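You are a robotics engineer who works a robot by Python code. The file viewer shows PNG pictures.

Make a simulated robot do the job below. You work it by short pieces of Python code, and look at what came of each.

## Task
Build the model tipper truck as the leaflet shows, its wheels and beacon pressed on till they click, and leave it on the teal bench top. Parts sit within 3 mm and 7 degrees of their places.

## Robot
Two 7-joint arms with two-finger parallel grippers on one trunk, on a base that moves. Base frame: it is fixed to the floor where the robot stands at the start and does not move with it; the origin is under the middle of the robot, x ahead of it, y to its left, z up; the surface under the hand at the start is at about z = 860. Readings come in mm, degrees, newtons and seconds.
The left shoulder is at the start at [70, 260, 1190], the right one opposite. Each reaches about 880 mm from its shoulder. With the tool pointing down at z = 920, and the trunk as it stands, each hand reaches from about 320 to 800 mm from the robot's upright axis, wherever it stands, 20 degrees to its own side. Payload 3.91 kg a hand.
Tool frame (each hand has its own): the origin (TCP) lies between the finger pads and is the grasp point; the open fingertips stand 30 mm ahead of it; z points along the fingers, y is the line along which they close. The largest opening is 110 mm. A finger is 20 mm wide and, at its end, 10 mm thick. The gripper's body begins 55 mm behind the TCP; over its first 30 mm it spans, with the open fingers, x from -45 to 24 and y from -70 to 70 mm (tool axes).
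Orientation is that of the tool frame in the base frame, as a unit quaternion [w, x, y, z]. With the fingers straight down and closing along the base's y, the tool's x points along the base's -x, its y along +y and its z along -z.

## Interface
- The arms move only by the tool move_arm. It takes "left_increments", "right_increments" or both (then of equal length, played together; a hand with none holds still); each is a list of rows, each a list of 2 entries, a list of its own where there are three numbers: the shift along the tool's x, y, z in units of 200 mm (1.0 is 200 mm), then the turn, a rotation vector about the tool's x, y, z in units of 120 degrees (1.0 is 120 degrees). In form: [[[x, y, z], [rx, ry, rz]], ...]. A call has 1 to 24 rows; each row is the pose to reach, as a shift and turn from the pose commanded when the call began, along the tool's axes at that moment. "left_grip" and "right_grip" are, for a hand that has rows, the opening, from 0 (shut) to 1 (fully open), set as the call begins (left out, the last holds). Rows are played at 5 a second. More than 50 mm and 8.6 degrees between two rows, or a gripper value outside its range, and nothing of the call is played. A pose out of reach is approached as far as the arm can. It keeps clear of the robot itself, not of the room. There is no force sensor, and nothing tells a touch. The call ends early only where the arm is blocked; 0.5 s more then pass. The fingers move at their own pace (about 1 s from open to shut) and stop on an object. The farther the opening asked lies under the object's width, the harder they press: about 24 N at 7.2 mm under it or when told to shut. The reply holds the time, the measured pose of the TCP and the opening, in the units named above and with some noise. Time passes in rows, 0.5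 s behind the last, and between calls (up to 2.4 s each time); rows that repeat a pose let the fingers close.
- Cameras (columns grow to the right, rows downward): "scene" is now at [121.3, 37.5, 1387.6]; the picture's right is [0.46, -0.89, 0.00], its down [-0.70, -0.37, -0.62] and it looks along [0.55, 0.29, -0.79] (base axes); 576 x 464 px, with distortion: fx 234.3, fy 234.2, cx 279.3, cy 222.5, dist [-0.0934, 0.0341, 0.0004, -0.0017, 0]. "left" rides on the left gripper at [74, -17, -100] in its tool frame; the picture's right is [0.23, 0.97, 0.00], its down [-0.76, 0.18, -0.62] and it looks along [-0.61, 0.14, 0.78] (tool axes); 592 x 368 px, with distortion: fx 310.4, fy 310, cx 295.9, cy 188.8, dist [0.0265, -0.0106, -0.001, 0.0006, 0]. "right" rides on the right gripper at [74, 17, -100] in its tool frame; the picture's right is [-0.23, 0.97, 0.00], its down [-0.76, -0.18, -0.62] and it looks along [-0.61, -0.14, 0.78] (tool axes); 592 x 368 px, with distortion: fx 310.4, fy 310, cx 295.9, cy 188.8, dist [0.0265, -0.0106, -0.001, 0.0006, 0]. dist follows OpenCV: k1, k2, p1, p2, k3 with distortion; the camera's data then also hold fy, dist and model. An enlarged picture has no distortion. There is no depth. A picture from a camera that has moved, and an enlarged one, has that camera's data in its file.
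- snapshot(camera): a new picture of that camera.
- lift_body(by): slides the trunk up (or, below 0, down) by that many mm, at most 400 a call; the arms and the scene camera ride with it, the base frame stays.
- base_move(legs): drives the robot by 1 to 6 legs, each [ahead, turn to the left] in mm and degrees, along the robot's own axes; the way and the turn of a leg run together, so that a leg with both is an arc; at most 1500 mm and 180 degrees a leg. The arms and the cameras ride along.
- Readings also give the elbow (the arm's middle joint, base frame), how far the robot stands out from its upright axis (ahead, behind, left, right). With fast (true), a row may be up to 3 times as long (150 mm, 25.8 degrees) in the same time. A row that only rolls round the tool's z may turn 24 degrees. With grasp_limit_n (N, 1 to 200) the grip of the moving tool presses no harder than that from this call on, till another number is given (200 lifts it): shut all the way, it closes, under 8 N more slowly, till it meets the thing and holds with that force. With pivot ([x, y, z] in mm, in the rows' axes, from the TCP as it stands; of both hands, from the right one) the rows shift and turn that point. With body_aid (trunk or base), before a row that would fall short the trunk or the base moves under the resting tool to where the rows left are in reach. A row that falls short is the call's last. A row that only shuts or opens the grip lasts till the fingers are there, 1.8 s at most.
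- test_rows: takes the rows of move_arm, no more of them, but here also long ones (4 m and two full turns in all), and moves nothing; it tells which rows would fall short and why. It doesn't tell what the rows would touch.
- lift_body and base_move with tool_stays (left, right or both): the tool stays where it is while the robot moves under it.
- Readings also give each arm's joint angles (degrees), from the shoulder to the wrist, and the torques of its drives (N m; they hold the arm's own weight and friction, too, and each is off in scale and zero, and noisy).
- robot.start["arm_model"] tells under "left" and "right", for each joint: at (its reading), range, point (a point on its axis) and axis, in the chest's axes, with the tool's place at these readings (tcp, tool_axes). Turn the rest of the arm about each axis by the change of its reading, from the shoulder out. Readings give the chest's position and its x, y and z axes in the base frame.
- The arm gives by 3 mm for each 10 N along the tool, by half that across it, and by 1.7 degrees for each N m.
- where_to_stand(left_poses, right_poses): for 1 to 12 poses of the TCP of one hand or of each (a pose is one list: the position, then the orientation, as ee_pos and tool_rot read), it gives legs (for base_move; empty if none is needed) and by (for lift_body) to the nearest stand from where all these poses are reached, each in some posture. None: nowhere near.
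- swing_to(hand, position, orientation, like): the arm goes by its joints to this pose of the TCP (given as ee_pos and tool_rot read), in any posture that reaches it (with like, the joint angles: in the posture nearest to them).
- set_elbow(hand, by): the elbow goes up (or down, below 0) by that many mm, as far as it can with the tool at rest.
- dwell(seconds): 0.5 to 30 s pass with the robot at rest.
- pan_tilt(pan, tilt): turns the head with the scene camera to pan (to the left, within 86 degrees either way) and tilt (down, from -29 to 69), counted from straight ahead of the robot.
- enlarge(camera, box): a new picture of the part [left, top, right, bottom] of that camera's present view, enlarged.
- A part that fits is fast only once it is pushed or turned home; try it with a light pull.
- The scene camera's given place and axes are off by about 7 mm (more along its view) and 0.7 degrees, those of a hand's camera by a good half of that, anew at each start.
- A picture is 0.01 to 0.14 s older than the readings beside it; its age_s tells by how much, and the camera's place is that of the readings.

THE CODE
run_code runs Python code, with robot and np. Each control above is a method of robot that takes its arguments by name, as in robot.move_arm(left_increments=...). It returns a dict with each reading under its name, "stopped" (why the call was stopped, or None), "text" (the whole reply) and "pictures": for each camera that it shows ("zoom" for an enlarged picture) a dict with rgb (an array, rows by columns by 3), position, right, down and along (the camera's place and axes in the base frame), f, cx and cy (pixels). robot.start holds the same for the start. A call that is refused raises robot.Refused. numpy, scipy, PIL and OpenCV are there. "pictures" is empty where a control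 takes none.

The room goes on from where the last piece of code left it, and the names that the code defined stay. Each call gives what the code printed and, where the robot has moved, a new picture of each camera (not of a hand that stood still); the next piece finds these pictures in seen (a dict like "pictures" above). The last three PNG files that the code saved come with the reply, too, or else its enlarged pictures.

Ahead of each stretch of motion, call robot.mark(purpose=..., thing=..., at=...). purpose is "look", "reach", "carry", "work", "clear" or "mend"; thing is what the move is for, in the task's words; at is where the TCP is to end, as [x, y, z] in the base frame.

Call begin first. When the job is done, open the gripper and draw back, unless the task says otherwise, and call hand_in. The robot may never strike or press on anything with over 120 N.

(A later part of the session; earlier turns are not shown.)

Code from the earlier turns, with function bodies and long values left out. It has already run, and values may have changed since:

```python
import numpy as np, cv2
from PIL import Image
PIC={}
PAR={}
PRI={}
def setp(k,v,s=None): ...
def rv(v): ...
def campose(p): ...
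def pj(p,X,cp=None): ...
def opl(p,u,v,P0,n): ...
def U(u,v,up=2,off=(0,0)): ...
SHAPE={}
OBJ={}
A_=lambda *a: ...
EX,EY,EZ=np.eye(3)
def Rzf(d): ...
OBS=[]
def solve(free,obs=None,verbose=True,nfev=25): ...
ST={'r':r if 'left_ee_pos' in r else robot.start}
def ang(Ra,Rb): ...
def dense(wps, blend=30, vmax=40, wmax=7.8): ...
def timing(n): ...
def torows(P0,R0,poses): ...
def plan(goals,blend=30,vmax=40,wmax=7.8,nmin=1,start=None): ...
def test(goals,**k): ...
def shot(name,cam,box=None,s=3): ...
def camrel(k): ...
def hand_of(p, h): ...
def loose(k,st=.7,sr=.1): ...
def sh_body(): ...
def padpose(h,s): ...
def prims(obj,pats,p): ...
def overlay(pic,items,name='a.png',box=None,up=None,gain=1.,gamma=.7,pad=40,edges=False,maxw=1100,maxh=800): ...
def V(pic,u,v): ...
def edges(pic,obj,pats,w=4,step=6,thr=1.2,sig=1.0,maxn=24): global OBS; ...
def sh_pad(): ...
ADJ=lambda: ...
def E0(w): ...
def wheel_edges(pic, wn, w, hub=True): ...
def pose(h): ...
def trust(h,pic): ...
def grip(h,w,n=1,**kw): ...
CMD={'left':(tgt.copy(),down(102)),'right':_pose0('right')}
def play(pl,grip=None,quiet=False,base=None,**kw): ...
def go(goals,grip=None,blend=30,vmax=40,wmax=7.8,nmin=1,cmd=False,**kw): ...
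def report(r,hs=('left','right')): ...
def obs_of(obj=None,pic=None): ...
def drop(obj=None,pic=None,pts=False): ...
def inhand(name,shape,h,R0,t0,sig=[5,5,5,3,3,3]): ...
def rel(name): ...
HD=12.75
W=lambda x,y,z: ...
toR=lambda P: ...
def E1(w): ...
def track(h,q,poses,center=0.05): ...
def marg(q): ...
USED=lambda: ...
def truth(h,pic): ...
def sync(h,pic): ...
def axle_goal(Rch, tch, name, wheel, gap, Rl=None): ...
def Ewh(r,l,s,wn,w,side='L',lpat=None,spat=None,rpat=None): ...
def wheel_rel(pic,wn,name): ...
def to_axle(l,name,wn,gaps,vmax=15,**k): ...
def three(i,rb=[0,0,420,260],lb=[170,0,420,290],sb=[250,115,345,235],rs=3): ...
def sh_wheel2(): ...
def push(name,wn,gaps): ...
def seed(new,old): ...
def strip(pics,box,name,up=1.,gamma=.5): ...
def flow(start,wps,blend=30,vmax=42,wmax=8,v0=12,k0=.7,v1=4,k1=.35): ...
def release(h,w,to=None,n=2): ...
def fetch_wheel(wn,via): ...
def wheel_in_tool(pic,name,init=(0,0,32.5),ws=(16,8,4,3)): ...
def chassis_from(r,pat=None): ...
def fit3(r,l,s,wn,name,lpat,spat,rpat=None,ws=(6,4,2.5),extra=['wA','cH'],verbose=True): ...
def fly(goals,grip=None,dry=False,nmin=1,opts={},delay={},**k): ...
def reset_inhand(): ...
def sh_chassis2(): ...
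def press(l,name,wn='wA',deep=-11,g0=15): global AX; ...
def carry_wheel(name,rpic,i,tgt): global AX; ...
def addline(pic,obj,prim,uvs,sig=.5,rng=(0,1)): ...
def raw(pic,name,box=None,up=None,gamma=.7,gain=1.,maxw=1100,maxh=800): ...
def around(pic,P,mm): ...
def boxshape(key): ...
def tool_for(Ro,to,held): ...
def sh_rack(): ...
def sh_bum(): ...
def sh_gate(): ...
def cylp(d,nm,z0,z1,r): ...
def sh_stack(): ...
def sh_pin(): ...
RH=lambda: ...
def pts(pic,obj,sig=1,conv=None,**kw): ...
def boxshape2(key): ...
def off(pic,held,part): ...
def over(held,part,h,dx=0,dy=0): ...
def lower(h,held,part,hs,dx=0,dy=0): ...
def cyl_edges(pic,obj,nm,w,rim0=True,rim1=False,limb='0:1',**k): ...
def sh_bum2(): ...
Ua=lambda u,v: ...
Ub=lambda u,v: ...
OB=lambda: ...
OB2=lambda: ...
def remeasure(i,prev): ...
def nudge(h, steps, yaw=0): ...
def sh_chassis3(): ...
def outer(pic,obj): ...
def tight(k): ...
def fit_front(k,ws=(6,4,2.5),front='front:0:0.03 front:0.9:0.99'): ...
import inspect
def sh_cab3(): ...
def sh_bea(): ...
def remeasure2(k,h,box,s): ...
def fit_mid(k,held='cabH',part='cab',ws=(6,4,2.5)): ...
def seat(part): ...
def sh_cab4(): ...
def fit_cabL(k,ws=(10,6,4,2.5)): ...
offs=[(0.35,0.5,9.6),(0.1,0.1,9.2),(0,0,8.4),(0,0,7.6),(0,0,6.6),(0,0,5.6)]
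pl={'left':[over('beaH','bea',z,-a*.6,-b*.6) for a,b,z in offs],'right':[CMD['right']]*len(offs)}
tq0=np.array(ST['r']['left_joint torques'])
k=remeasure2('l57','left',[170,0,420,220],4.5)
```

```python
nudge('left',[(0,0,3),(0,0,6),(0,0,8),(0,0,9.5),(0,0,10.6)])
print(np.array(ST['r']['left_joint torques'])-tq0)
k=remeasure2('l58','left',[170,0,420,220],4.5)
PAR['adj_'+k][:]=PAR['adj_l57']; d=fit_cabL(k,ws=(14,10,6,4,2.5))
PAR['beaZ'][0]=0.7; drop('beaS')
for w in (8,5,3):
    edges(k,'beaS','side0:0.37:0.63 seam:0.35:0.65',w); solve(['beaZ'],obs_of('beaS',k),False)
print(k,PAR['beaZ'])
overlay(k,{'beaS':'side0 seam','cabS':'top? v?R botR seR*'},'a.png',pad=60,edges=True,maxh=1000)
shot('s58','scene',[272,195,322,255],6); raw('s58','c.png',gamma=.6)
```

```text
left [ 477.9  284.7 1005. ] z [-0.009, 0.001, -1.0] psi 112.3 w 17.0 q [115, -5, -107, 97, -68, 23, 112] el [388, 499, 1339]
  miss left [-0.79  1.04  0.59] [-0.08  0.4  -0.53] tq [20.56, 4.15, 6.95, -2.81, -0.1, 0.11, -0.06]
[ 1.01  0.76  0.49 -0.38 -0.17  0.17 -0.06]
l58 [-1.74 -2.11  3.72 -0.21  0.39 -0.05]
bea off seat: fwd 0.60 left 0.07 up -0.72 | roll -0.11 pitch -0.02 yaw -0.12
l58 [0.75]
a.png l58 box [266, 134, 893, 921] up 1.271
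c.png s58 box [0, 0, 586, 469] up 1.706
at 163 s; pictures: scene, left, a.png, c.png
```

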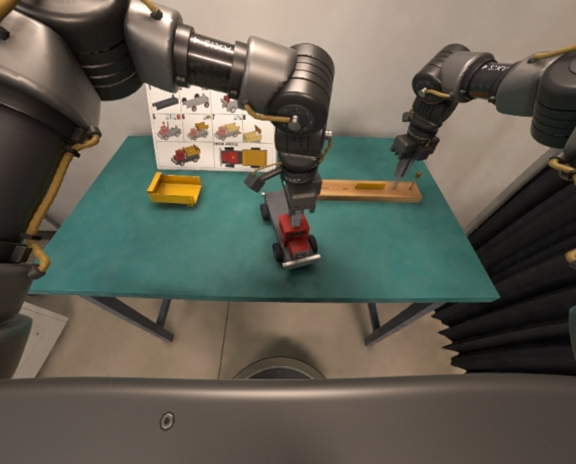

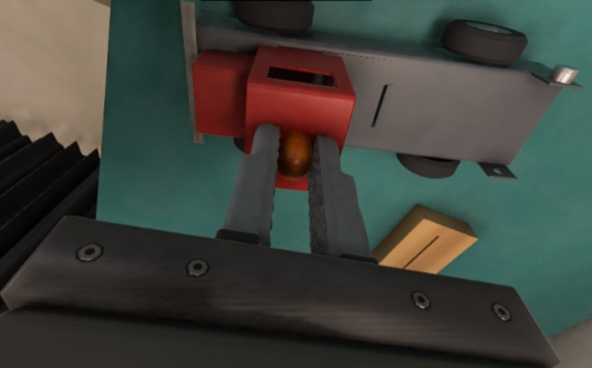

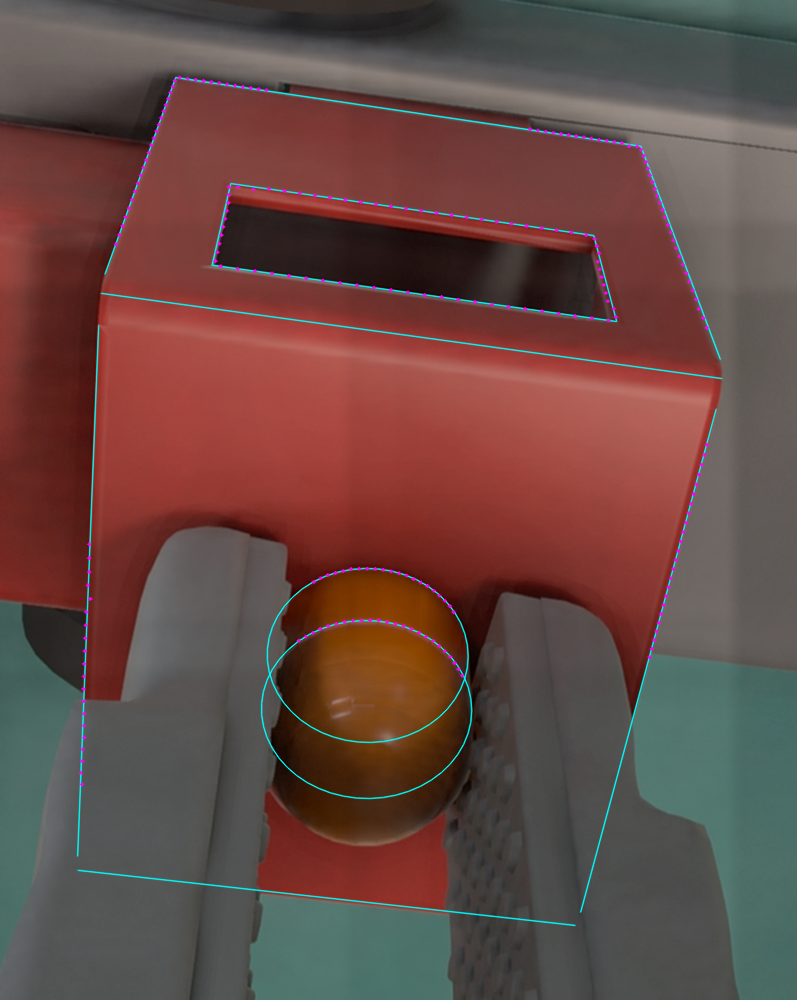

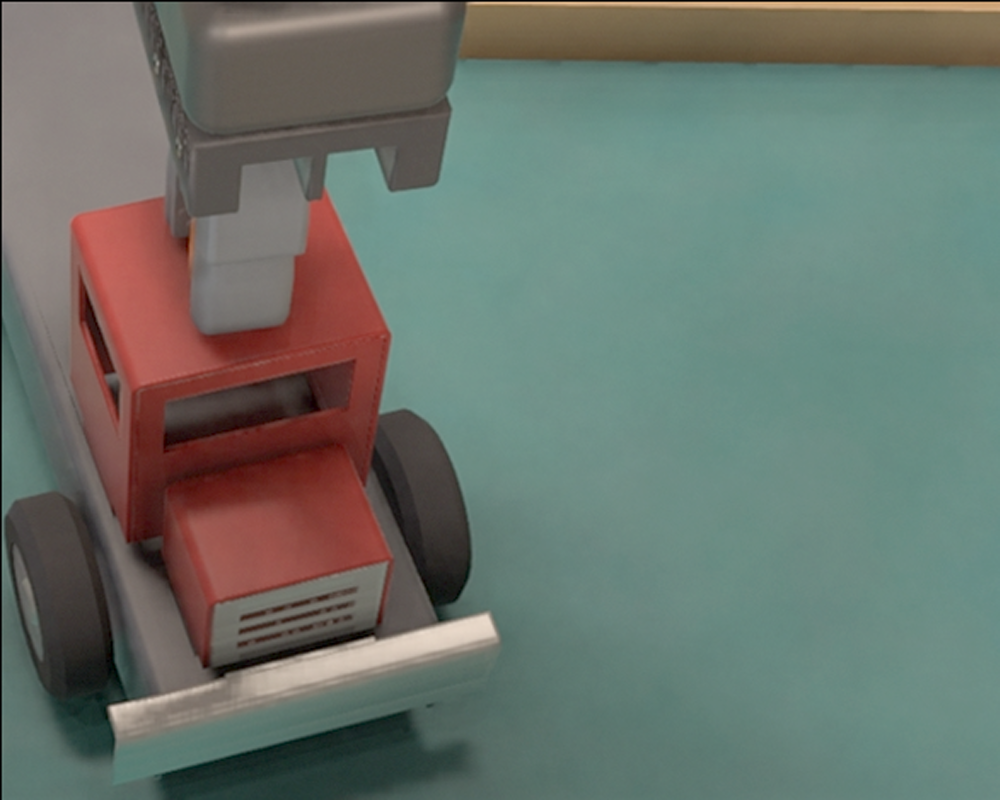

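```python
nudge('left',[(0,0,-1.3),(0,0,-2.6),(0,0,-3.8),(0,0,-4.8)])
P,Rm=CMD['left']
robot.mark(purpose='clear',thing='beacon',at=[float(P[0]),float(P[1]),float(P[2]+40)])
release('left',45,to=(P+A_(0,0,0.5),Rm),n=1)
k=remeasure2('l59','left',[170,0,420,220],4.5)
raw(k,'a.png',gamma=.7)
shot('s59','scene',[135,160,215,220],6); raw('s59','b.png',gamma=.7)
shot('s59l','scene',[148,95,280,175],6); raw('s59l','c.png')
```

```text
left [ 478.7  285.8 1001. ] z [-0.007, 0.0, -1.0] psi 112.3 w 17.0 q [114, -5, -108, 97, -67, 22, 112] el [388, 499, 1332]
  miss left [0.01 2.14 1.39] [-0.15  0.31 -0.53] tq [19.69, 3.29, 6.22, -2.63, -0.07, 0.09, -0.09]
left [ 479.   285.7 1000.9] z [-0.009, 0.001, -1.0] psi 112.3 w 45.5 q [114, -5, -108, 97, -67, 22, 112] el [388, 499, 1332]
  miss left [0.31 2.04 0.79] [-0.08  0.4  -0.53] tq [19.62, 3.29, 6.67, -2.74, 0.01, 0.06, -0.01]
a.png l59 box [0, 0, 1119, 982] up 0.815
b.png s59 box [0, 0, 604, 483] up 1.656
c.png s59l box [0, 0, 847, 515] up 1.299
at 165 s; pictures: scene, left, a.png, b.png, c.png
```

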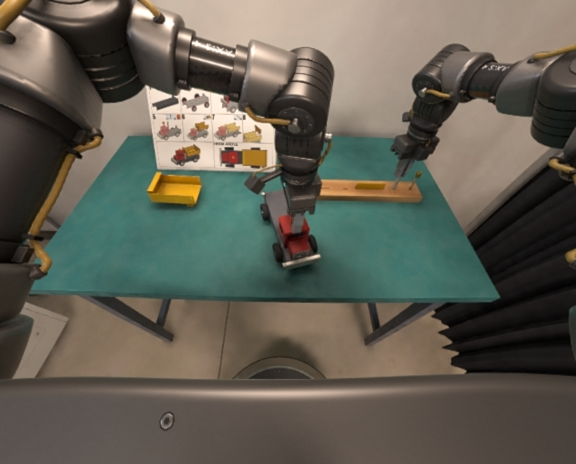

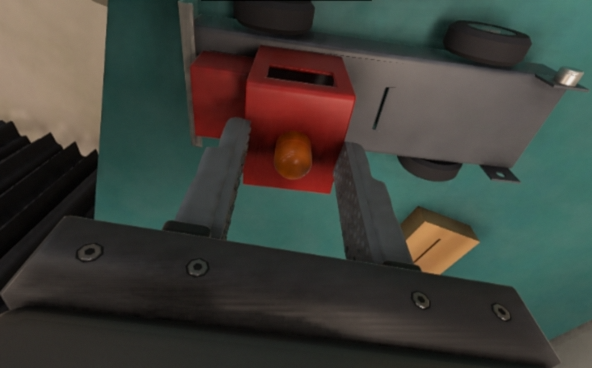

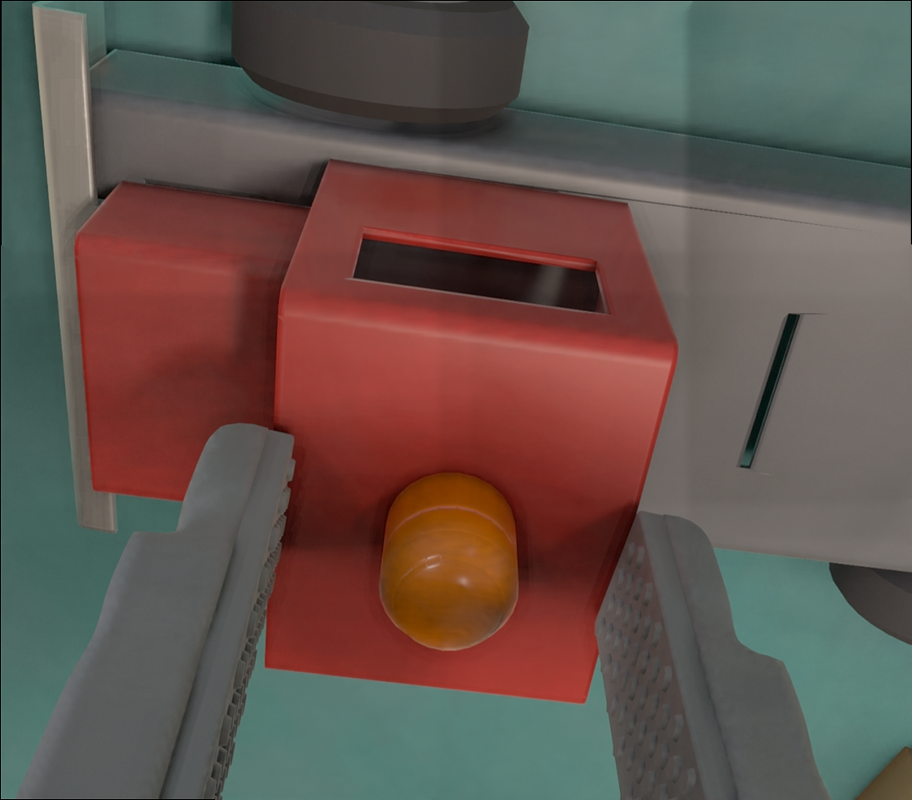

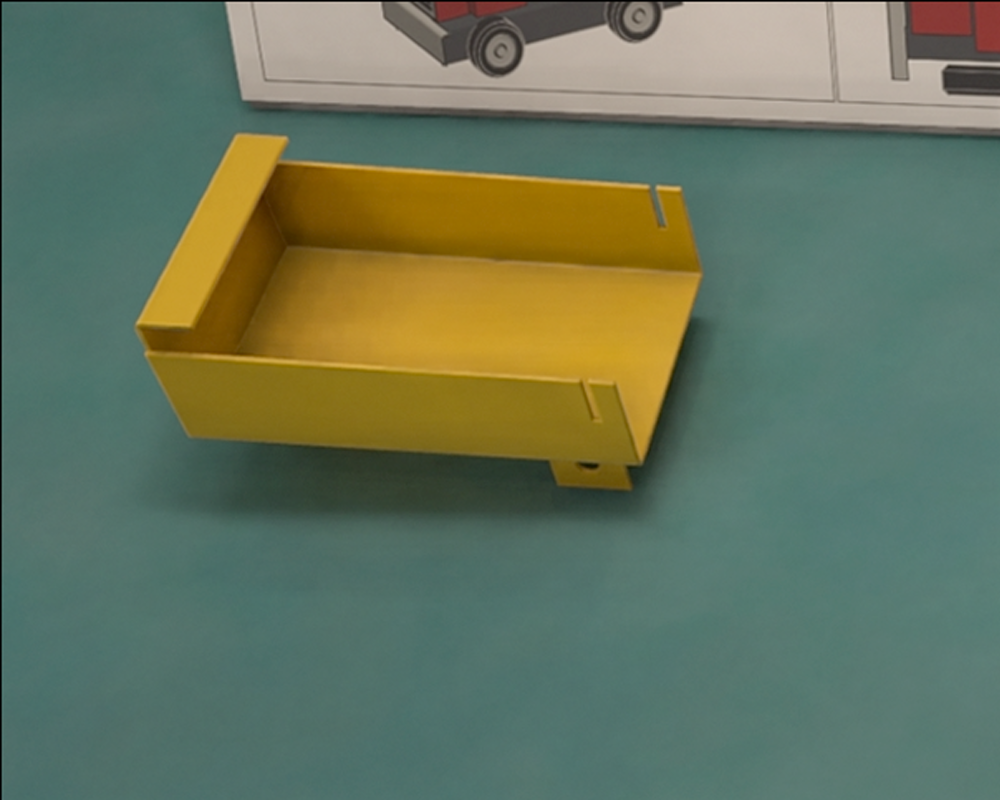

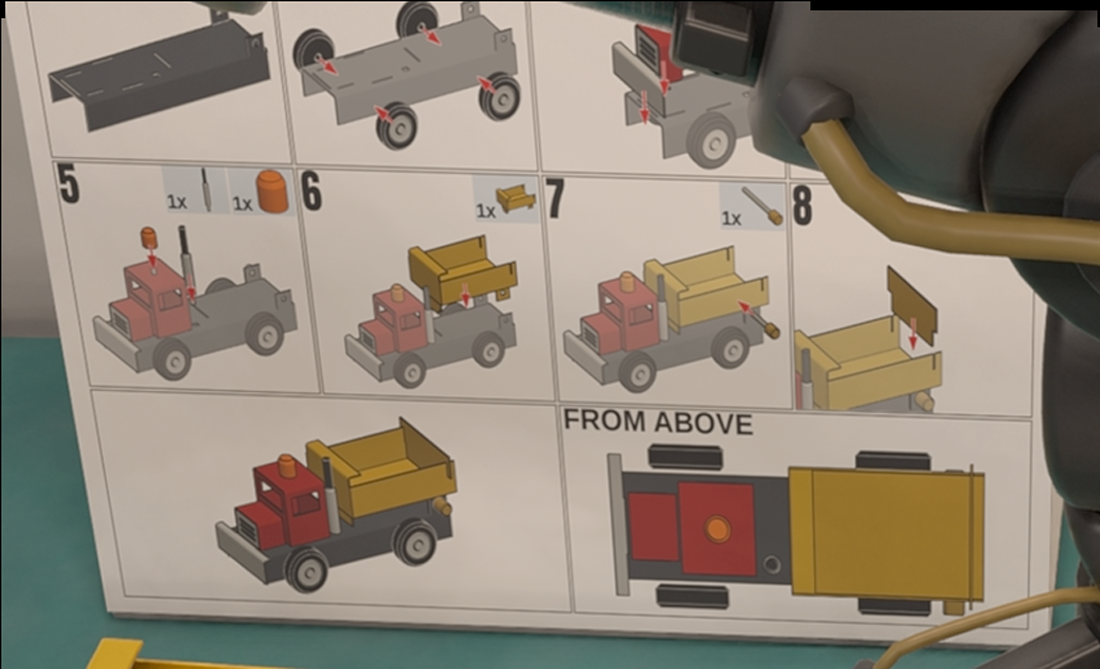

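```python
Xb=W(660,340,885)
print(Xb)
def crop(k,X,r=85):
    p=PIC[k]; cp=campose(p); c=(X-cp[0])@cp[1]
    if c[2]<50: return None
    uv=pj(p,X)[0]; s=r*p['f']/c[2]; H,W_=p['rgb'].shape[:2]
    if not(0<uv[0]<W_ and 0<uv[1]<H): return None
    return [int(max(0,uv[0]-s)),int(max(0,uv[1]-s)),int(min(W_,uv[0]+s)),int(min(H,uv[1]+s))],s,c[2]
cands=[(k,crop(k,Xb)) for k in PIC]; cands=[(k,c) for k,c in cands if c]
for k,c in cands: print(k,c,np.round(campose(PIC[k])[0]))
tiles=[]
for k,c in cands:
    b=c[0]; im=PIC[k]['rgb'][b[1]:b[3],b[0]:b[2]]; f_=380/max(im.shape[:2]); im=cv2.resize((255*(im/255.)**.7).astype(np.uint8),None,fx=f_,fy=f_,interpolation=cv2.INTER_CUBIC)
    t=np.zeros((380,380,3),np.uint8); t[:im.shape[0],:im.shape[1]]=im[:380,:380]; cv2.putText(t,k,(5,20),0,.7,(255,255,255),2); tiles.append(t)
while len(tiles)%4: tiles.append(np.zeros((380,380,3),np.uint8))
Image.fromarray(np.vstack([np.hstack(tiles[i:i+4]) for i in range(0,len(tiles),4)])).save('a.png')
```

```text
[597.39 692.08 885.  ]
s0 ([357, 40, 639, 322], np.float64(141.42152630764528), np.float64(844.9420899337316)) [ 117.   39. 1392.]
l0 ([1282, 673, 1732, 1123], np.float64(225.16021159699338), np.float64(468.71513955092246)) [ 298.  490. 1215.]
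plf ([227, 19, 448, 240], np.float64(110.63835156718471), np.float64(844.9420899337316)) [ 117.   39. 1392.]
s1 ([62, 27, 345, 310], np.float64(141.45408099246796), np.float64(844.7476323172514)) [ 117.   39. 1392.]
s4 ([270, 18, 600, 347], np.float64(164.75014994025867), np.float64(725.2982776849084)) [ 152.  246. 1392.]
r19b ([9, 51, 695, 684], np.float64(343.1320387453057), np.float64(461.350098868218)) [ 511.  203. 1113.]
s19 ([238, 0, 567, 317], np.float64(164.5879297193992), np.float64(726.0131420555558)) [ 152.  246. 1393.]
r26 ([900, 155, 1187, 501], np.float64(172.94251116229964), np.float64(457.6781004742033)) [ 512.  205. 1110.]
r27 ([278, 164, 581, 366], np.float64(171.71101982749067), np.float64(460.96051423793295)) [ 513.  200. 1109.]
r28 ([264, 152, 581, 366], np.float64(172.45723950758602), np.float64(458.9659455642526)) [ 511.  207. 1113.]
s59 ([72, 9, 401, 339], np.float64(164.86352813034867), np.float64(724.7994832763943)) [ 152.  246. 1390.]
at 165 s; pictures: a.png
```

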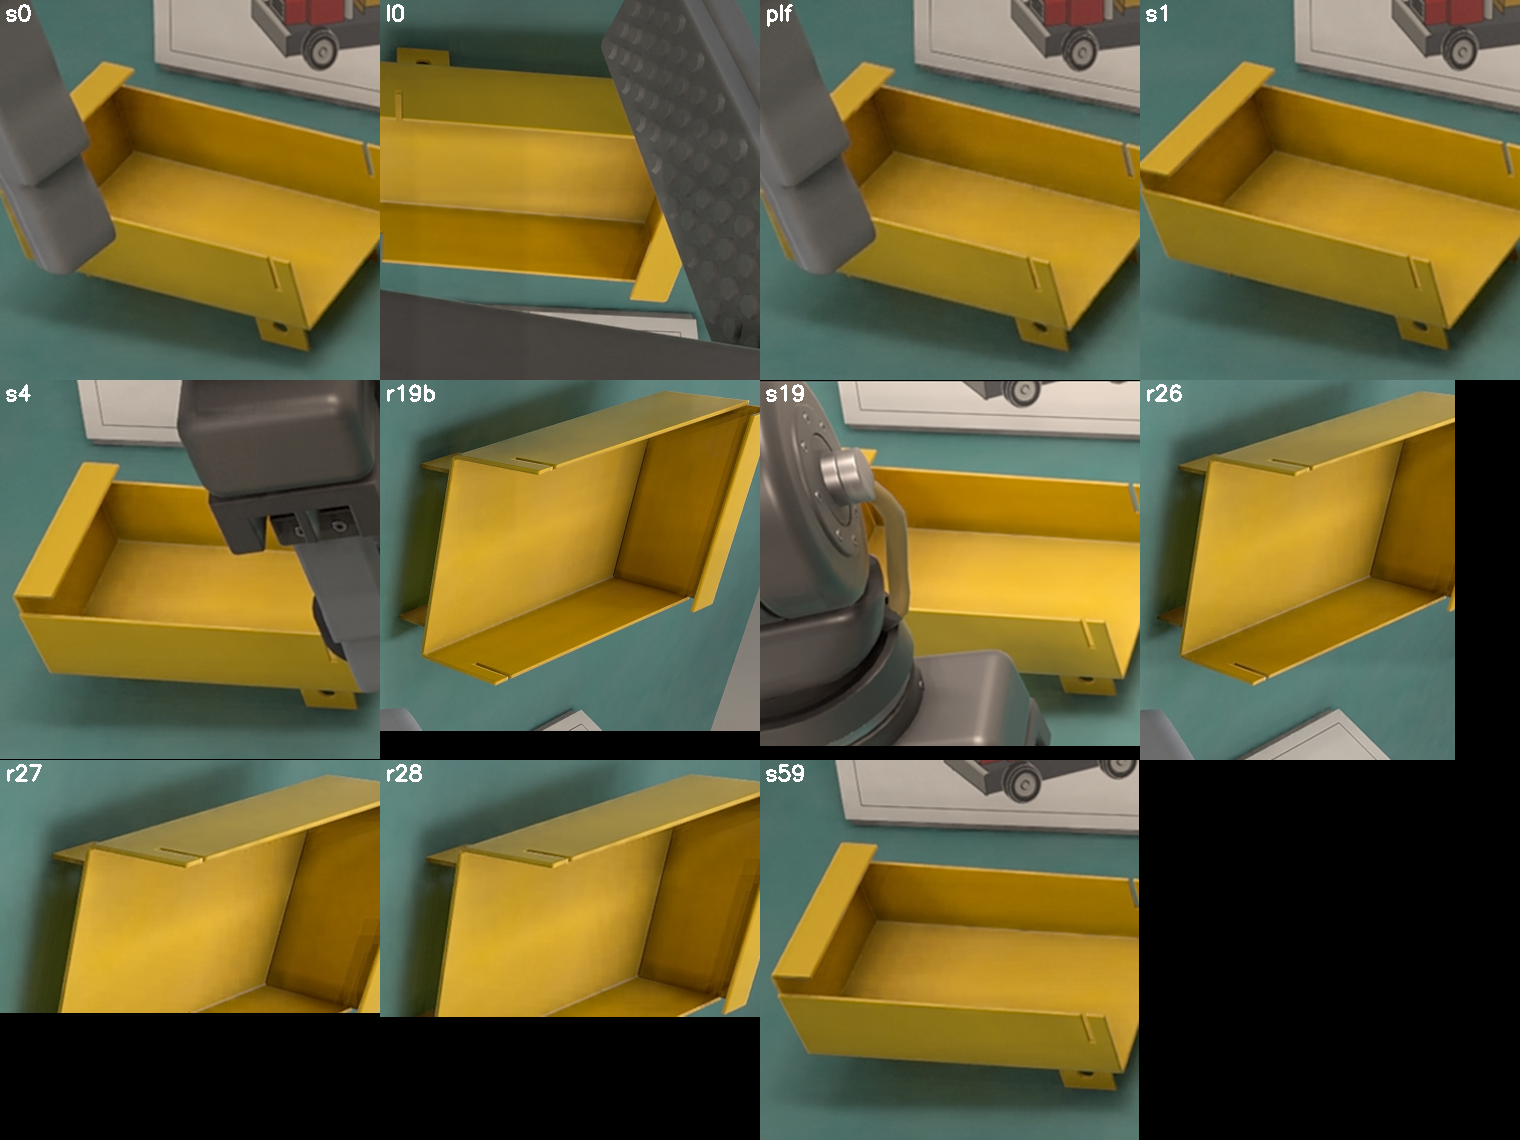

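```python
raw('r19b','a.png',box=[0,40,760,640],gamma=.7)
raw('s1','b.png',box=[40,40,400,330],gamma=.7)
raw('l0','c.png',box=[1200,690,1700,1060],gamma=.7)
print(PIC['r19b'].get('adj'),PIC['s1'].get('adj'),PIC['l0'].get('adj'),PIC['s59'].get('adj'))
```

```text
a.png r19b box [0, 40, 760, 640] up 1.333
b.png s1 box [40, 40, 400, 330] up 2.759
c.png l0 box [1200, 690, 1700, 1060] up 2.162
adj_r19 None adj_l0 None
at 165 s; pictures: a.png, b.png, c.png
```

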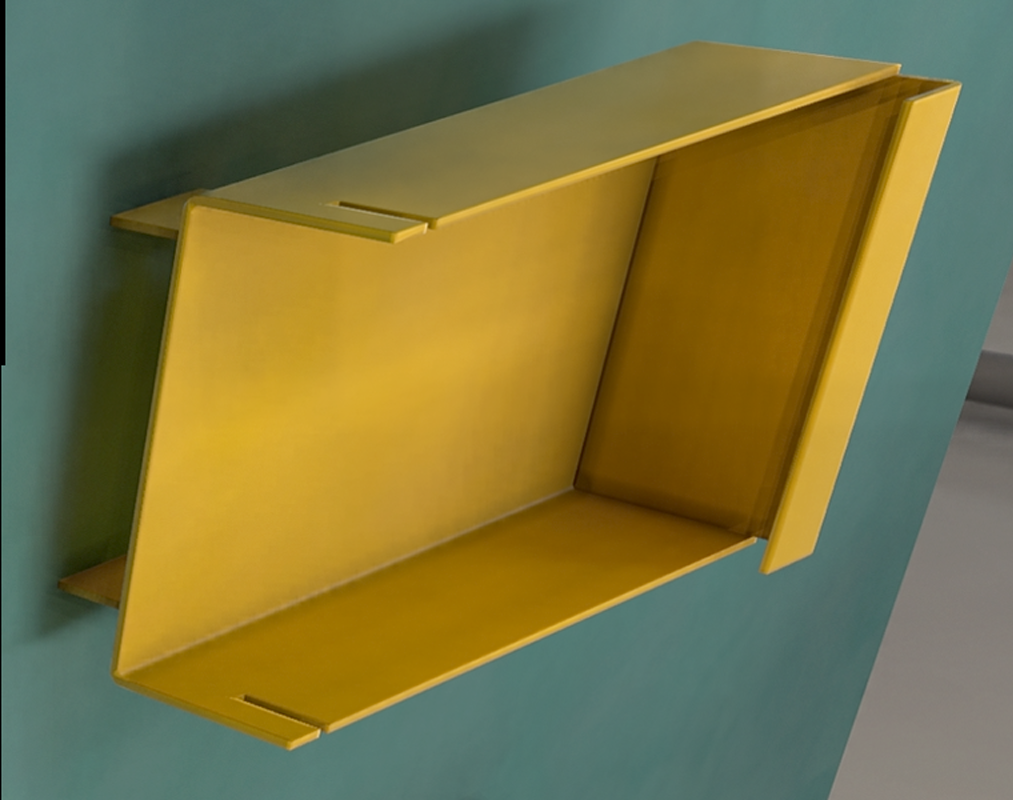

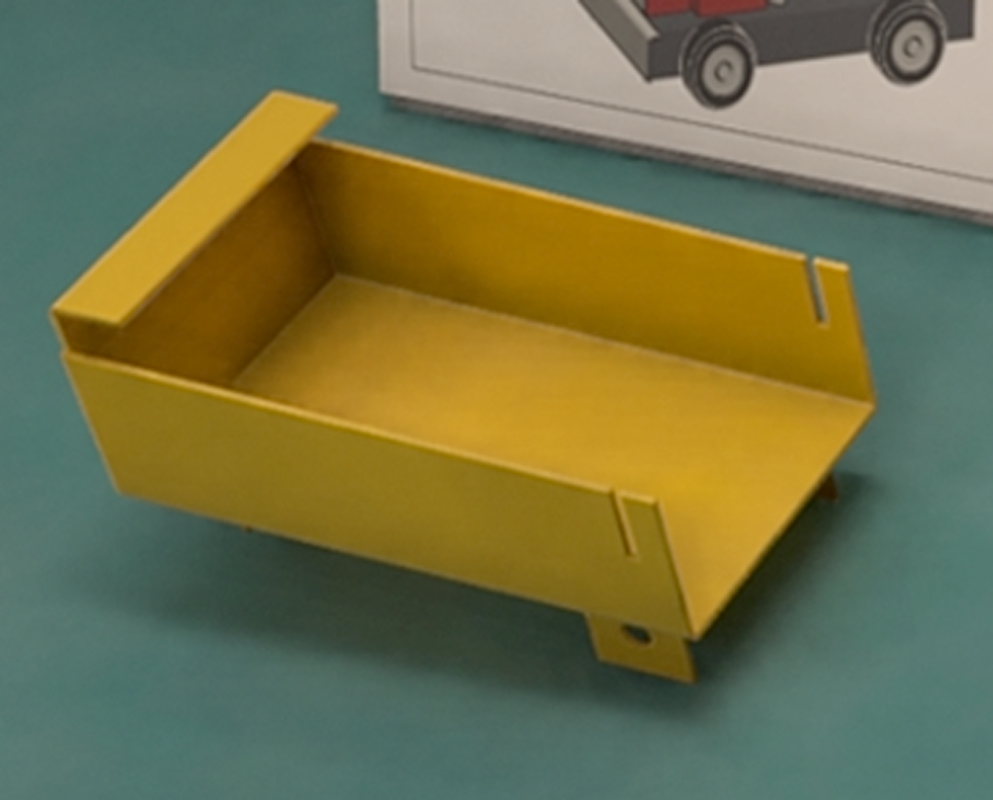

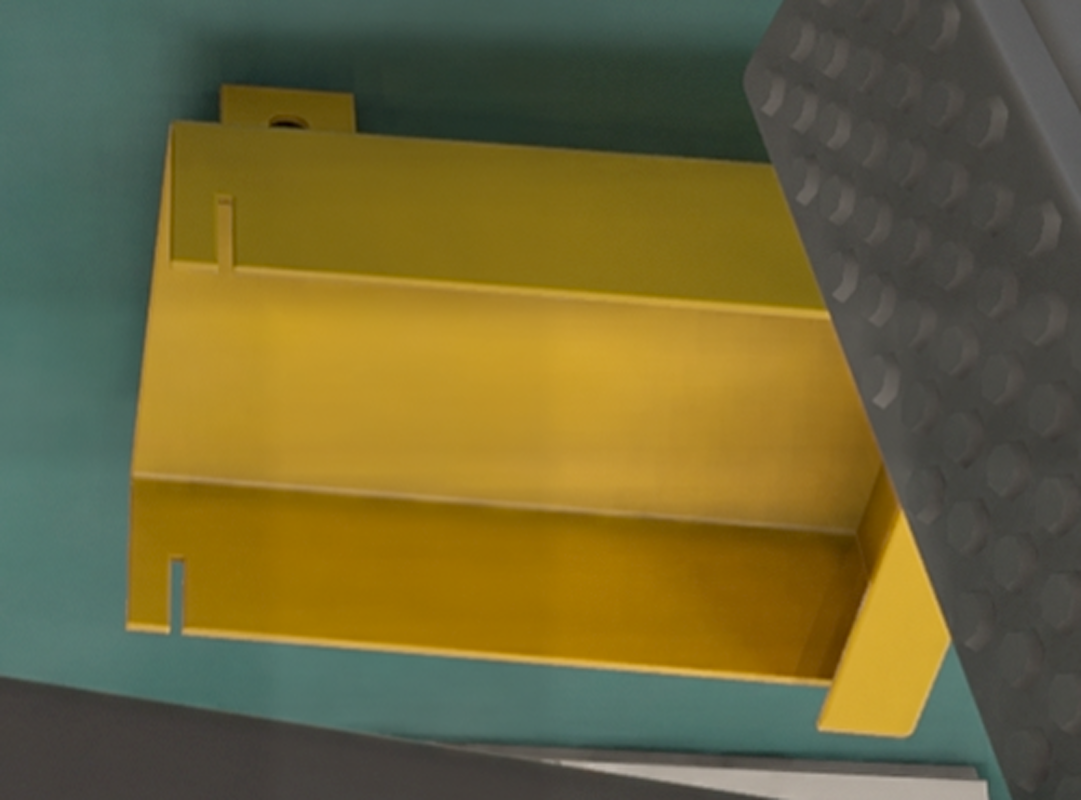

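```python
setp('bd',[-18,110,84,10,45,57,96,82],[5,5,3,4,5,5,5,4])   # xr xf W z0 zs zf lipx liW
setp('bdl',[11,-9,37,3.3],[2,3,4,.3])                      # lug half length, bottom, outer y, hole r
setp('bds',[-10,2.2,28],[5,.3,5])                          # slot x, width, bottom z
setp('bdt',[99.9,15,-19],[.3,.3,3])
def sh_tip():
    xr,xf,Wd,z0,zs,zf,lx,lw=PAR['bd']; a,lb,ly,lr=PAR['bdl']; sx,sw,sz=PAR['bds']; tx,ty,tz=PAR['bdt']; d={}; T=1.5
    for s,n in [(1,'L'),(-1,'R')]:
        y=s*Wd/2; yi=s*(Wd/2-T); yb=s*(Wd/2-.5)
        d['rt'+n]=('p',A_(xr,y,zs)); d['rb'+n]=('p',A_(xr,yb,z0+.5)); d['ft'+n]=('p',A_(xf,y,zs)); d['fb'+n]=('p',A_(xf,yb,z0+.5))
        d['irt'+n]=('p',A_(xr,yi,zs)); d['ifb'+n]=('p',A_(xf-T,yi,z0+T))
        d['top'+n]=('s',A_(sx+3,y,zs),A_(xf,y,zs)); d['itop'+n]=('s',A_(sx+3,yi,zs),A_(xf,yi,zs)); d['bot'+n]=('s',A_(xr,yb,z0+.5),A_(xf,yb,z0+.5))
        d['vr'+n]=('s',A_(xr,y,z0+3),A_(xr,y,zs)); d['vf'+n]=('s',A_(xf,y,z0+3),A_(xf,y,zs)); d['ivr'+n]=('s',A_(xr,yi,z0+3),A_(xr,yi,zs))
        d['lipf'+n]=('p',A_(xf-.4,s*lw/2,zf-.4)); d['lipr'+n]=('p',A_(lx,s*lw/2,zf)); d['lipe'+n]=('s',A_(lx,s*lw/2,zf),A_(xf-2,s*lw/2,zf))
        for m,yy in [('',s*ly),('i',s*(ly-T))]:
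            d[m+'lugr'+n]=('p',A_(-a,yy,lb)); d[m+'lugf'+n]=('p',A_(a,yy,lb)); d[m+'hole'+n]=('p',A_(0,yy,0)); d[m+'holec'+n]=('c',A_(0,yy,0),EX,EZ,lr)
            d[m+'lugeb'+n]=('s',A_(-a,yy,lb),A_(a,yy,lb)); d[m+'luger'+n]=('s',A_(-a,yy,lb),A_(-a,yy,z0)); d[m+'lugef'+n]=('s',A_(a,yy,lb),A_(a,yy,z0))
        for m,yy in [('',y),('i',yi)]:
            d[m+'slot'+n]=('p',A_(sx,yy,sz)); d[m+'slott'+n]=('p',A_(sx,yy,zs)); d[m+'slotf'+n]=('s',A_(sx+sw/2,yy,sz),A_(sx+sw/2,yy,zs)); d[m+'slotr'+n]=('s',A_(sx-sw/2,yy,sz),A_(sx-sw/2,yy,zs))
        d['tab'+n]=('p',A_(tx,s*(ty-1),tz+.5)); d['tabv'+n]=('s',A_(tx,s*ty,tz+2),A_(tx,s*ty,z0))
    d['lipF']=('s',A_(xf-.4,-lw/2,zf-.4),A_(xf-.4,lw/2,zf-.4)); d['lipB']=('s',A_(lx,-lw/2,zf),A_(lx,lw/2,zf))
    d['rear']=('s',A_(xr,-Wd/2+3,z0),A_(xr,Wd/2-3,z0)); d['irear']=('s',A_(xr,-Wd/2+3,z0+T),A_(xr,Wd/2-3,z0+T)); d['front']=('s',A_(xf,-Wd/2+3,z0),A_(xf,Wd/2-3,z0)); d['ifront']=('s',A_(xf-T,-Wd/2+3,z0+T),A_(xf-T,Wd/2-3,z0+T)); d['tabe']=('s',A_(tx,-ty+2,tz),A_(tx,ty-2,tz))
    return d
SHAPE['tip']=sh_tip
setp('tip0',[610,620,869,HD+90,5],[40,40,3,15,5])
OBJ['tip0']=('tip',lambda p=None:(Rzf(PAR['tip0'][3])@rv(A_(0,-PAR['tip0'][4],0)),PAR['tip0'][:3].copy()))
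drop('tip0')
pts('r19b','tip0',1.2,rtL=(392,233),irtL=(392,242),rbL=(189,199),ftL=(900,64),fbL=(697,42),slotL=(334,202),slottL=(429,220),irtR=(290,741),rtR=(289,749),rbR=(113,678),islotR=(239,696),lipfL=(962,84),liprL=(912,100),liprR=(767,574),lipfR=(813,553),lugrL=(111,215),lugrR=(57,586),ifbR=(575,487))
pts('s1','tip0',.8,rtL=(656,503),rbL=(695,639),ftL=(63,356),fbL=(118,491),lipfL=(53,308),liprL=(122,321),lipfR=(277,91),liprR=(337,105),rtR=(848,265),rbR=(875,408),lugrL=(695,683),lugfL=(601,660),holeL=(636,634),tabL=(248,531),lugrR=(836,502),slotL=(631,556),islotR=(823,324))
pts('s59','tip0',.8,conv=lambda u,v:U(u,v,1.656),rtL=(613,384),rbL=(641,464),ftL=(146,353),fbL=(190,436),lipfL=(137,326),liprL=(191,326),lipfR=(237,134),liprR=(288,137),rtR=(681,186),rbR=(701,274),lugrL=(632,489),lugfL=(559,485),slotL=(597,420),islotR=(662,227))
pts('l0','tip0',.8,rbL=(172,123),rtL=(170,262),lugrL=(221,85),lugfL=(353,93),slotL=(225,196),rtR=(126,630),islotR=(177,558),liprR=(819,730),lipfR=(912,737))
fr_=[]
for k in ['r19b','s1','s59','l0']: fr_.append(loose(k,1.5,.2))
solve(['tip0'],obs_of('tip0'),False)
solve(['tip0','bd','bdl','bds','bdt']+fr_,obs_of('tip0'),nfev=60)
overlay('r19b',{'tip0':'*'},'a.png'); overlay('s1',{'tip0':'*'},'b.png')
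```

```text
tip0 [582.46 613.15 874.5  101.83   4.5 ] +- [1.39 1.61 1.5  0.13 0.15]
bd [-19.66 107.65  82.34  10.82  45.52  55.64  92.44  79.61] +- [0.21 0.36 0.31 0.57 0.57 0.59 0.35 0.33]
bdl [10.76 -9.92 32.26  3.3 ] +- [0.14 0.56 0.18 0.3 ]
bds [-11.47   2.2   29.91] +- [0.22 0.3  0.57]
bdt [100.71  15.72 -15.41] +- [0.28 0.28 0.8 ]
adj_r19b [ 0.49  0.11 -1.37 -0.03  0.34 -0.05] +- [1.06 1.15 1.1  0.1  0.12 0.1 ]
adj_s1 [-2.23  0.14  1.18  0.11  0.11 -0.13] +- [1.25 1.28 1.28 0.1  0.11 0.12]
adj_s59 [-0.01  0.15  1.73  0.03  0.03 -0.05] +- [1.2  1.25 1.19 0.11 0.12 0.12]
adj_l0 [-2.09 -0.4  -0.05  0.02 -0.05 -0.02] +- [1.2  1.14 1.05 0.14 0.15 0.12]
med px {'r19b': 0.63, 's1': 0.46, 's59': 0.33, 'l0': 0.31}
a.png r19b box [2, 30, 761, 641] up 1.309
b.png s1 box [18, 32, 396, 327] up 2.712
at 165 s; pictures: a.png, b.png
```

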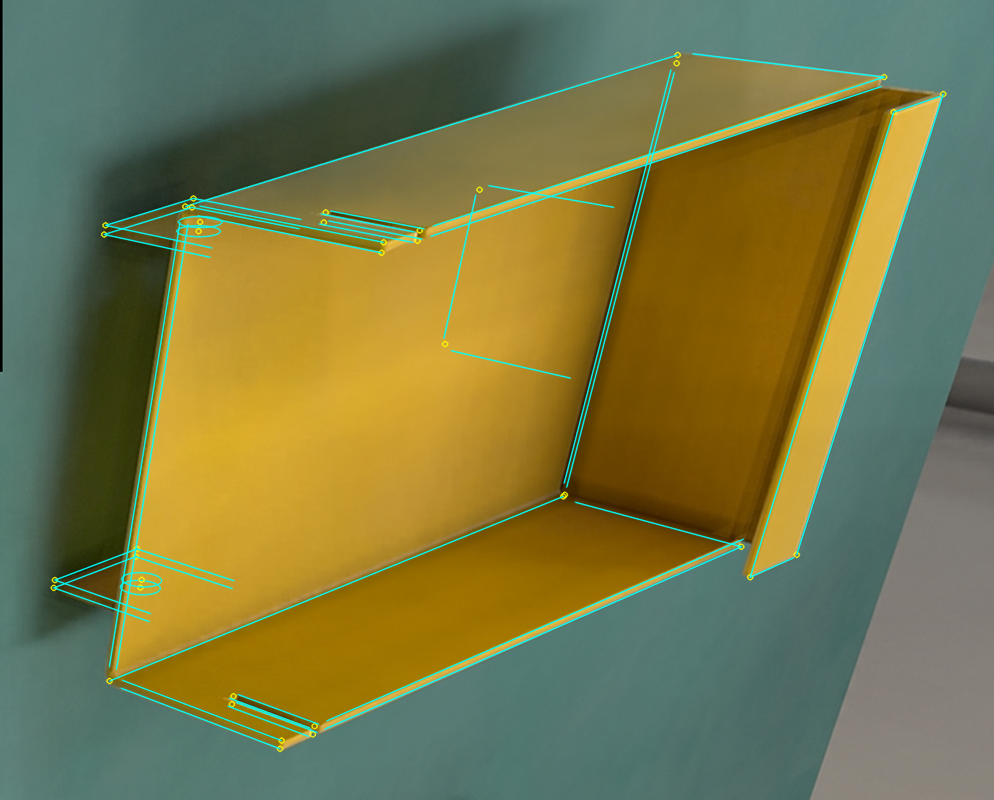

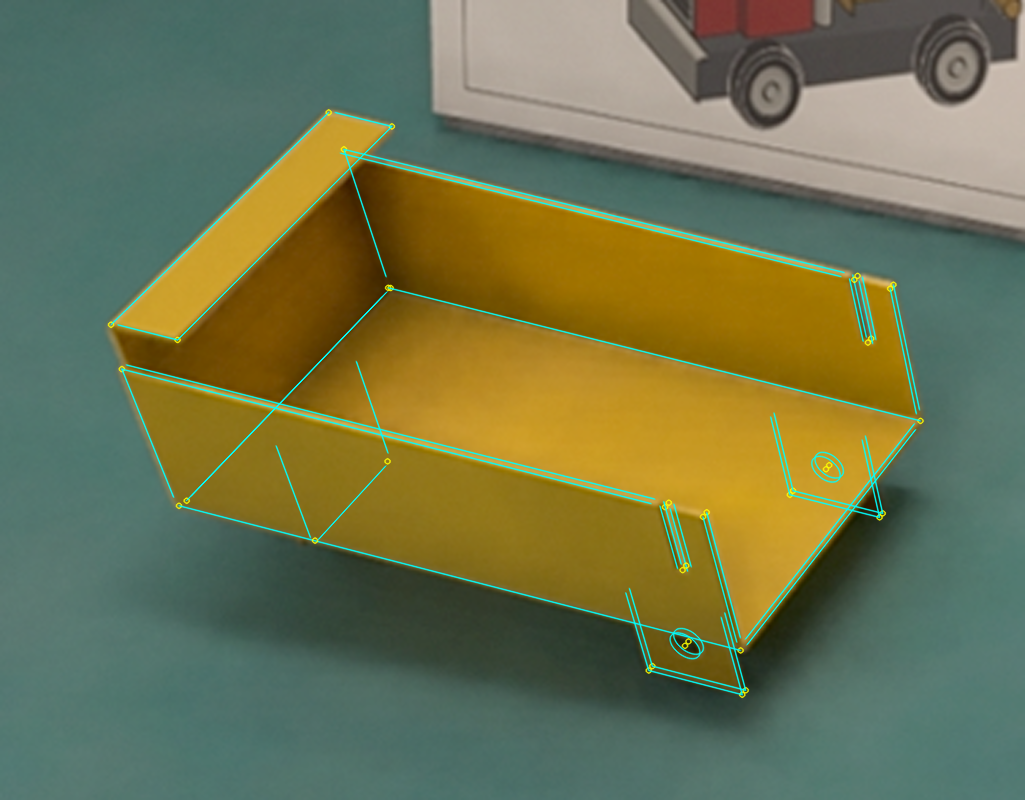

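```python
OBS[:]=[o for o in OBS if not(o['obj']=='tip0' and o['prim']=='tabL')]
def tip0pose(p=None):
    x,y,_,yaw,pit=PAR['tip0']; R_=Rzf(yaw)@rv(A_(0,-pit,0)); z=PAR['zb'][0]-(R_@A_(-PAR['bdl'][0],0,PAR['bdl'][1]))[2]; return R_,A_(x,y,z)
OBJ['tip0']=('tip',tip0pose)
for k in fr_: PRI[k]=(np.zeros(6),A_(3,3,3,.3,.3,.3))
PAR['bdt'][:]=[99.9,15,-19]
solve(['tip0','bd','bdl','bds']+fr_,obs_of('tip0'),nfev=60)
R_,t_=tip0pose()
for k,uv in [('s1',U(248,531,2.759,(40,40)))]:
    for x in (98,100,102,104): print(x,R_.T@(opl(PIC[k],*uv,t_+R_[:,0]*x,R_[:,0])-t_))
overlay('r19b',{'tip0':'*'},'a.png'); overlay('s1',{'tip0':'*'},'b.png')
shot('s59m','scene',[182,115,218,145],6); raw('s59m','c.png',box=None)
```

```text
tip0 [586.61 617.51 869.   101.69   4.38] +- [2.23 2.54 3.   0.17 0.18]
bd [-19.79 109.23  83.35  10.77  45.86  56.14  93.82  80.6 ] +- [0.22 0.45 0.36 0.59 0.6  0.63 0.42 0.38]
bdl [ 10.87 -10.14  32.72   3.3 ] +- [0.14 0.58 0.2  0.3 ]
bds [-11.48   2.2   30.05] +- [0.22 0.3  0.6 ]
adj_r19b [-0.4   1.61  0.25 -0.13  0.22 -0.03] +- [1.57 2.03 1.57 0.12 0.16 0.15]
adj_s1 [-1.19  1.08 -1.42  0.1   0.11 -0.12] +- [2.21 2.17 2.3  0.14 0.17 0.16]
adj_s59 [-0.1   0.67  0.5   0.07 -0.01 -0.01] +- [2.06 2.11 2.09 0.15 0.18 0.16]
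adj_l0 [ 0.01  0.04  1.39 -0.01  0.04 -0.02] +- [2.05 1.95 1.55 0.19 0.21 0.17]
med px {'r19b': 0.61, 's1': 0.41, 's59': 0.31, 'l0': 0.28}
98 [98.   23.19 -8.91]
100 [100.    21.08 -11.06]
102 [102.    18.97 -13.2 ]
104 [104.    16.87 -15.35]
a.png r19b box [2, 30, 761, 641] up 1.309
b.png s1 box [18, 32, 397, 327] up 2.712
c.png s59m box [0, 0, 602, 481] up 1.663
at 165 s; pictures: a.png, b.png, c.png
```

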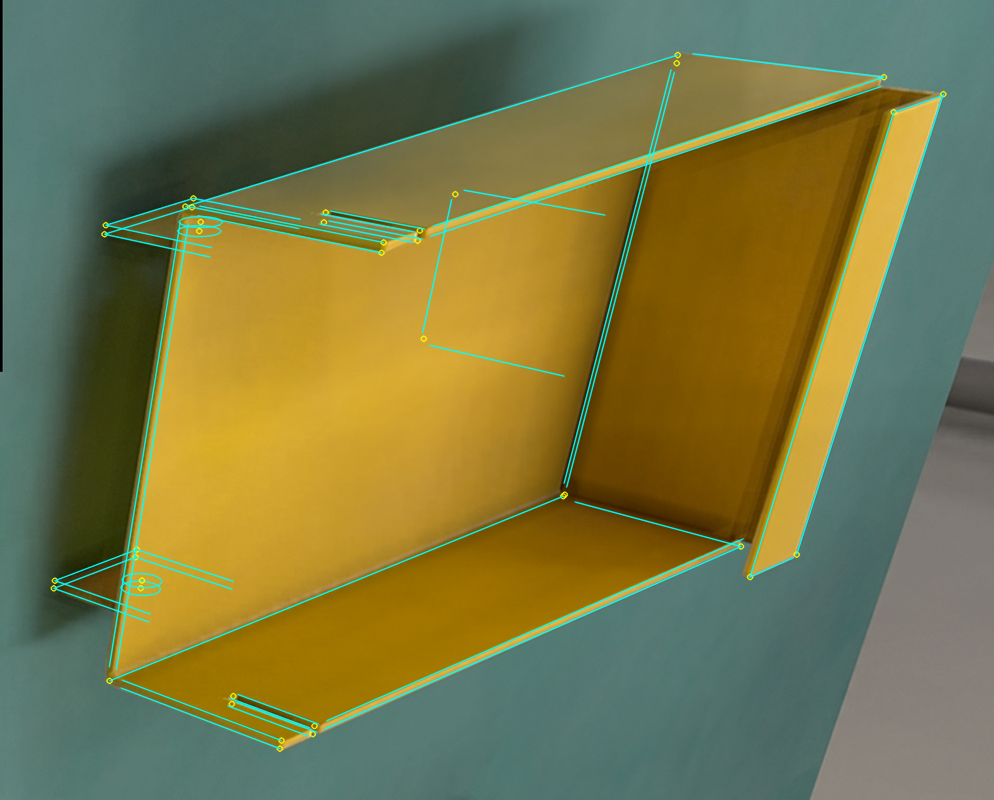

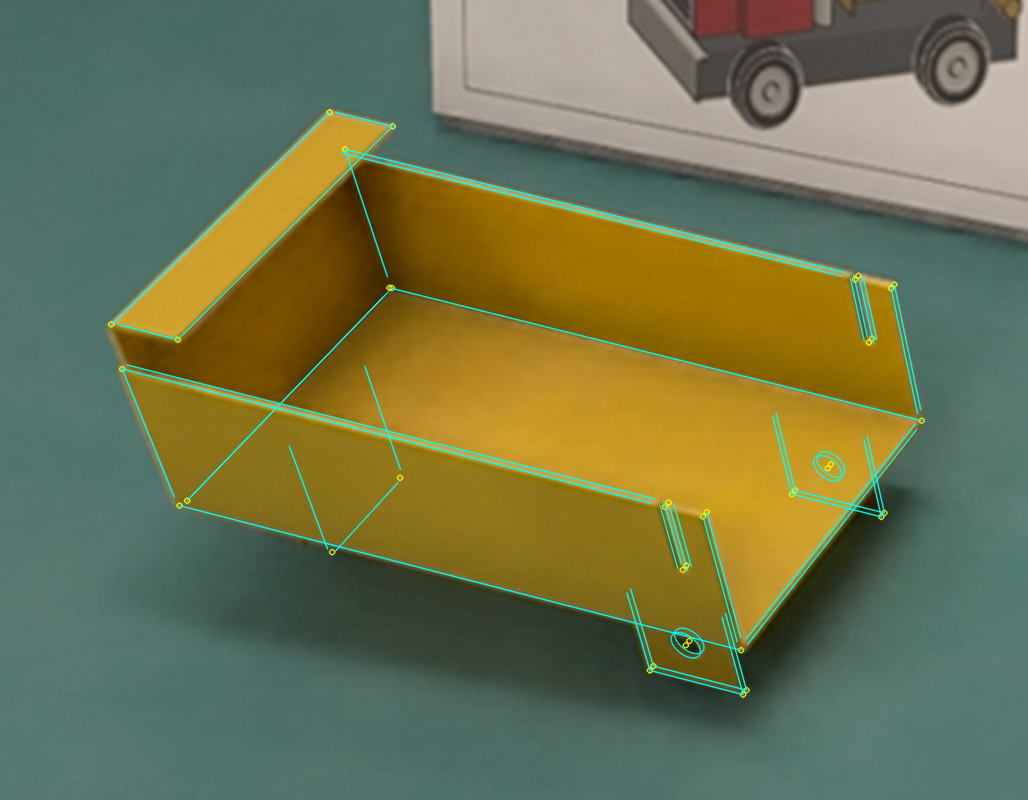

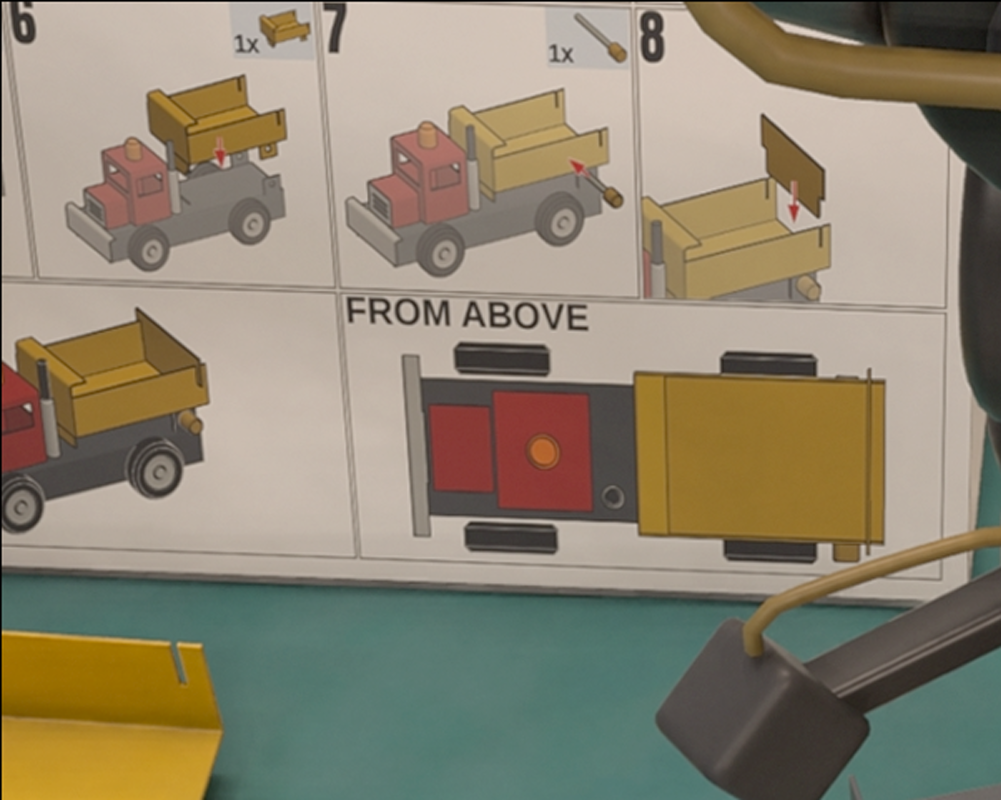

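```python
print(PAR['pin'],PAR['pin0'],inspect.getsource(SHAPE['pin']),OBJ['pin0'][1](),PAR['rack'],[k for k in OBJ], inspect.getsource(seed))
k='r59'; shot(k,'right',[280,90,450,220],6); loose(k,1,.1)
PIC[k]['adj']='adj_'+k
raw(k,'a.png',gamma=.7)
overlay(k,{'stack0':'*','pin0':'*'},'b.png',box=PIC[k]['_v'][0])
```

```text
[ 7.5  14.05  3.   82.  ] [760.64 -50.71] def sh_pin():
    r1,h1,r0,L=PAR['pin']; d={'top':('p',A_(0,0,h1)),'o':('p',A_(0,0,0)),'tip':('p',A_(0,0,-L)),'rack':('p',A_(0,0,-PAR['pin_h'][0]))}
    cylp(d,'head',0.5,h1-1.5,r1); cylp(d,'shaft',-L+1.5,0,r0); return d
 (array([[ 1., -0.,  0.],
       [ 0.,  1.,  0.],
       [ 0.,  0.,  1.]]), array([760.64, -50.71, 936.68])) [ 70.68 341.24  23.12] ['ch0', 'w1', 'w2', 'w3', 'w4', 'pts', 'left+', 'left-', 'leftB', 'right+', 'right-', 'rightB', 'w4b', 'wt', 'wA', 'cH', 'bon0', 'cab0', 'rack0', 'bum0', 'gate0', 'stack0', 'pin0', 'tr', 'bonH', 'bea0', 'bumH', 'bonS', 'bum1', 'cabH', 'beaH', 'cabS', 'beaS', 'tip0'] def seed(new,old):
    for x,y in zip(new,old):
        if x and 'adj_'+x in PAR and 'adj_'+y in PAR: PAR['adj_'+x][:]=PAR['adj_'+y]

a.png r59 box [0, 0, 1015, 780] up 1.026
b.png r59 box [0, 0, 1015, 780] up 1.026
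at 165 s; pictures: a.png, b.png
```

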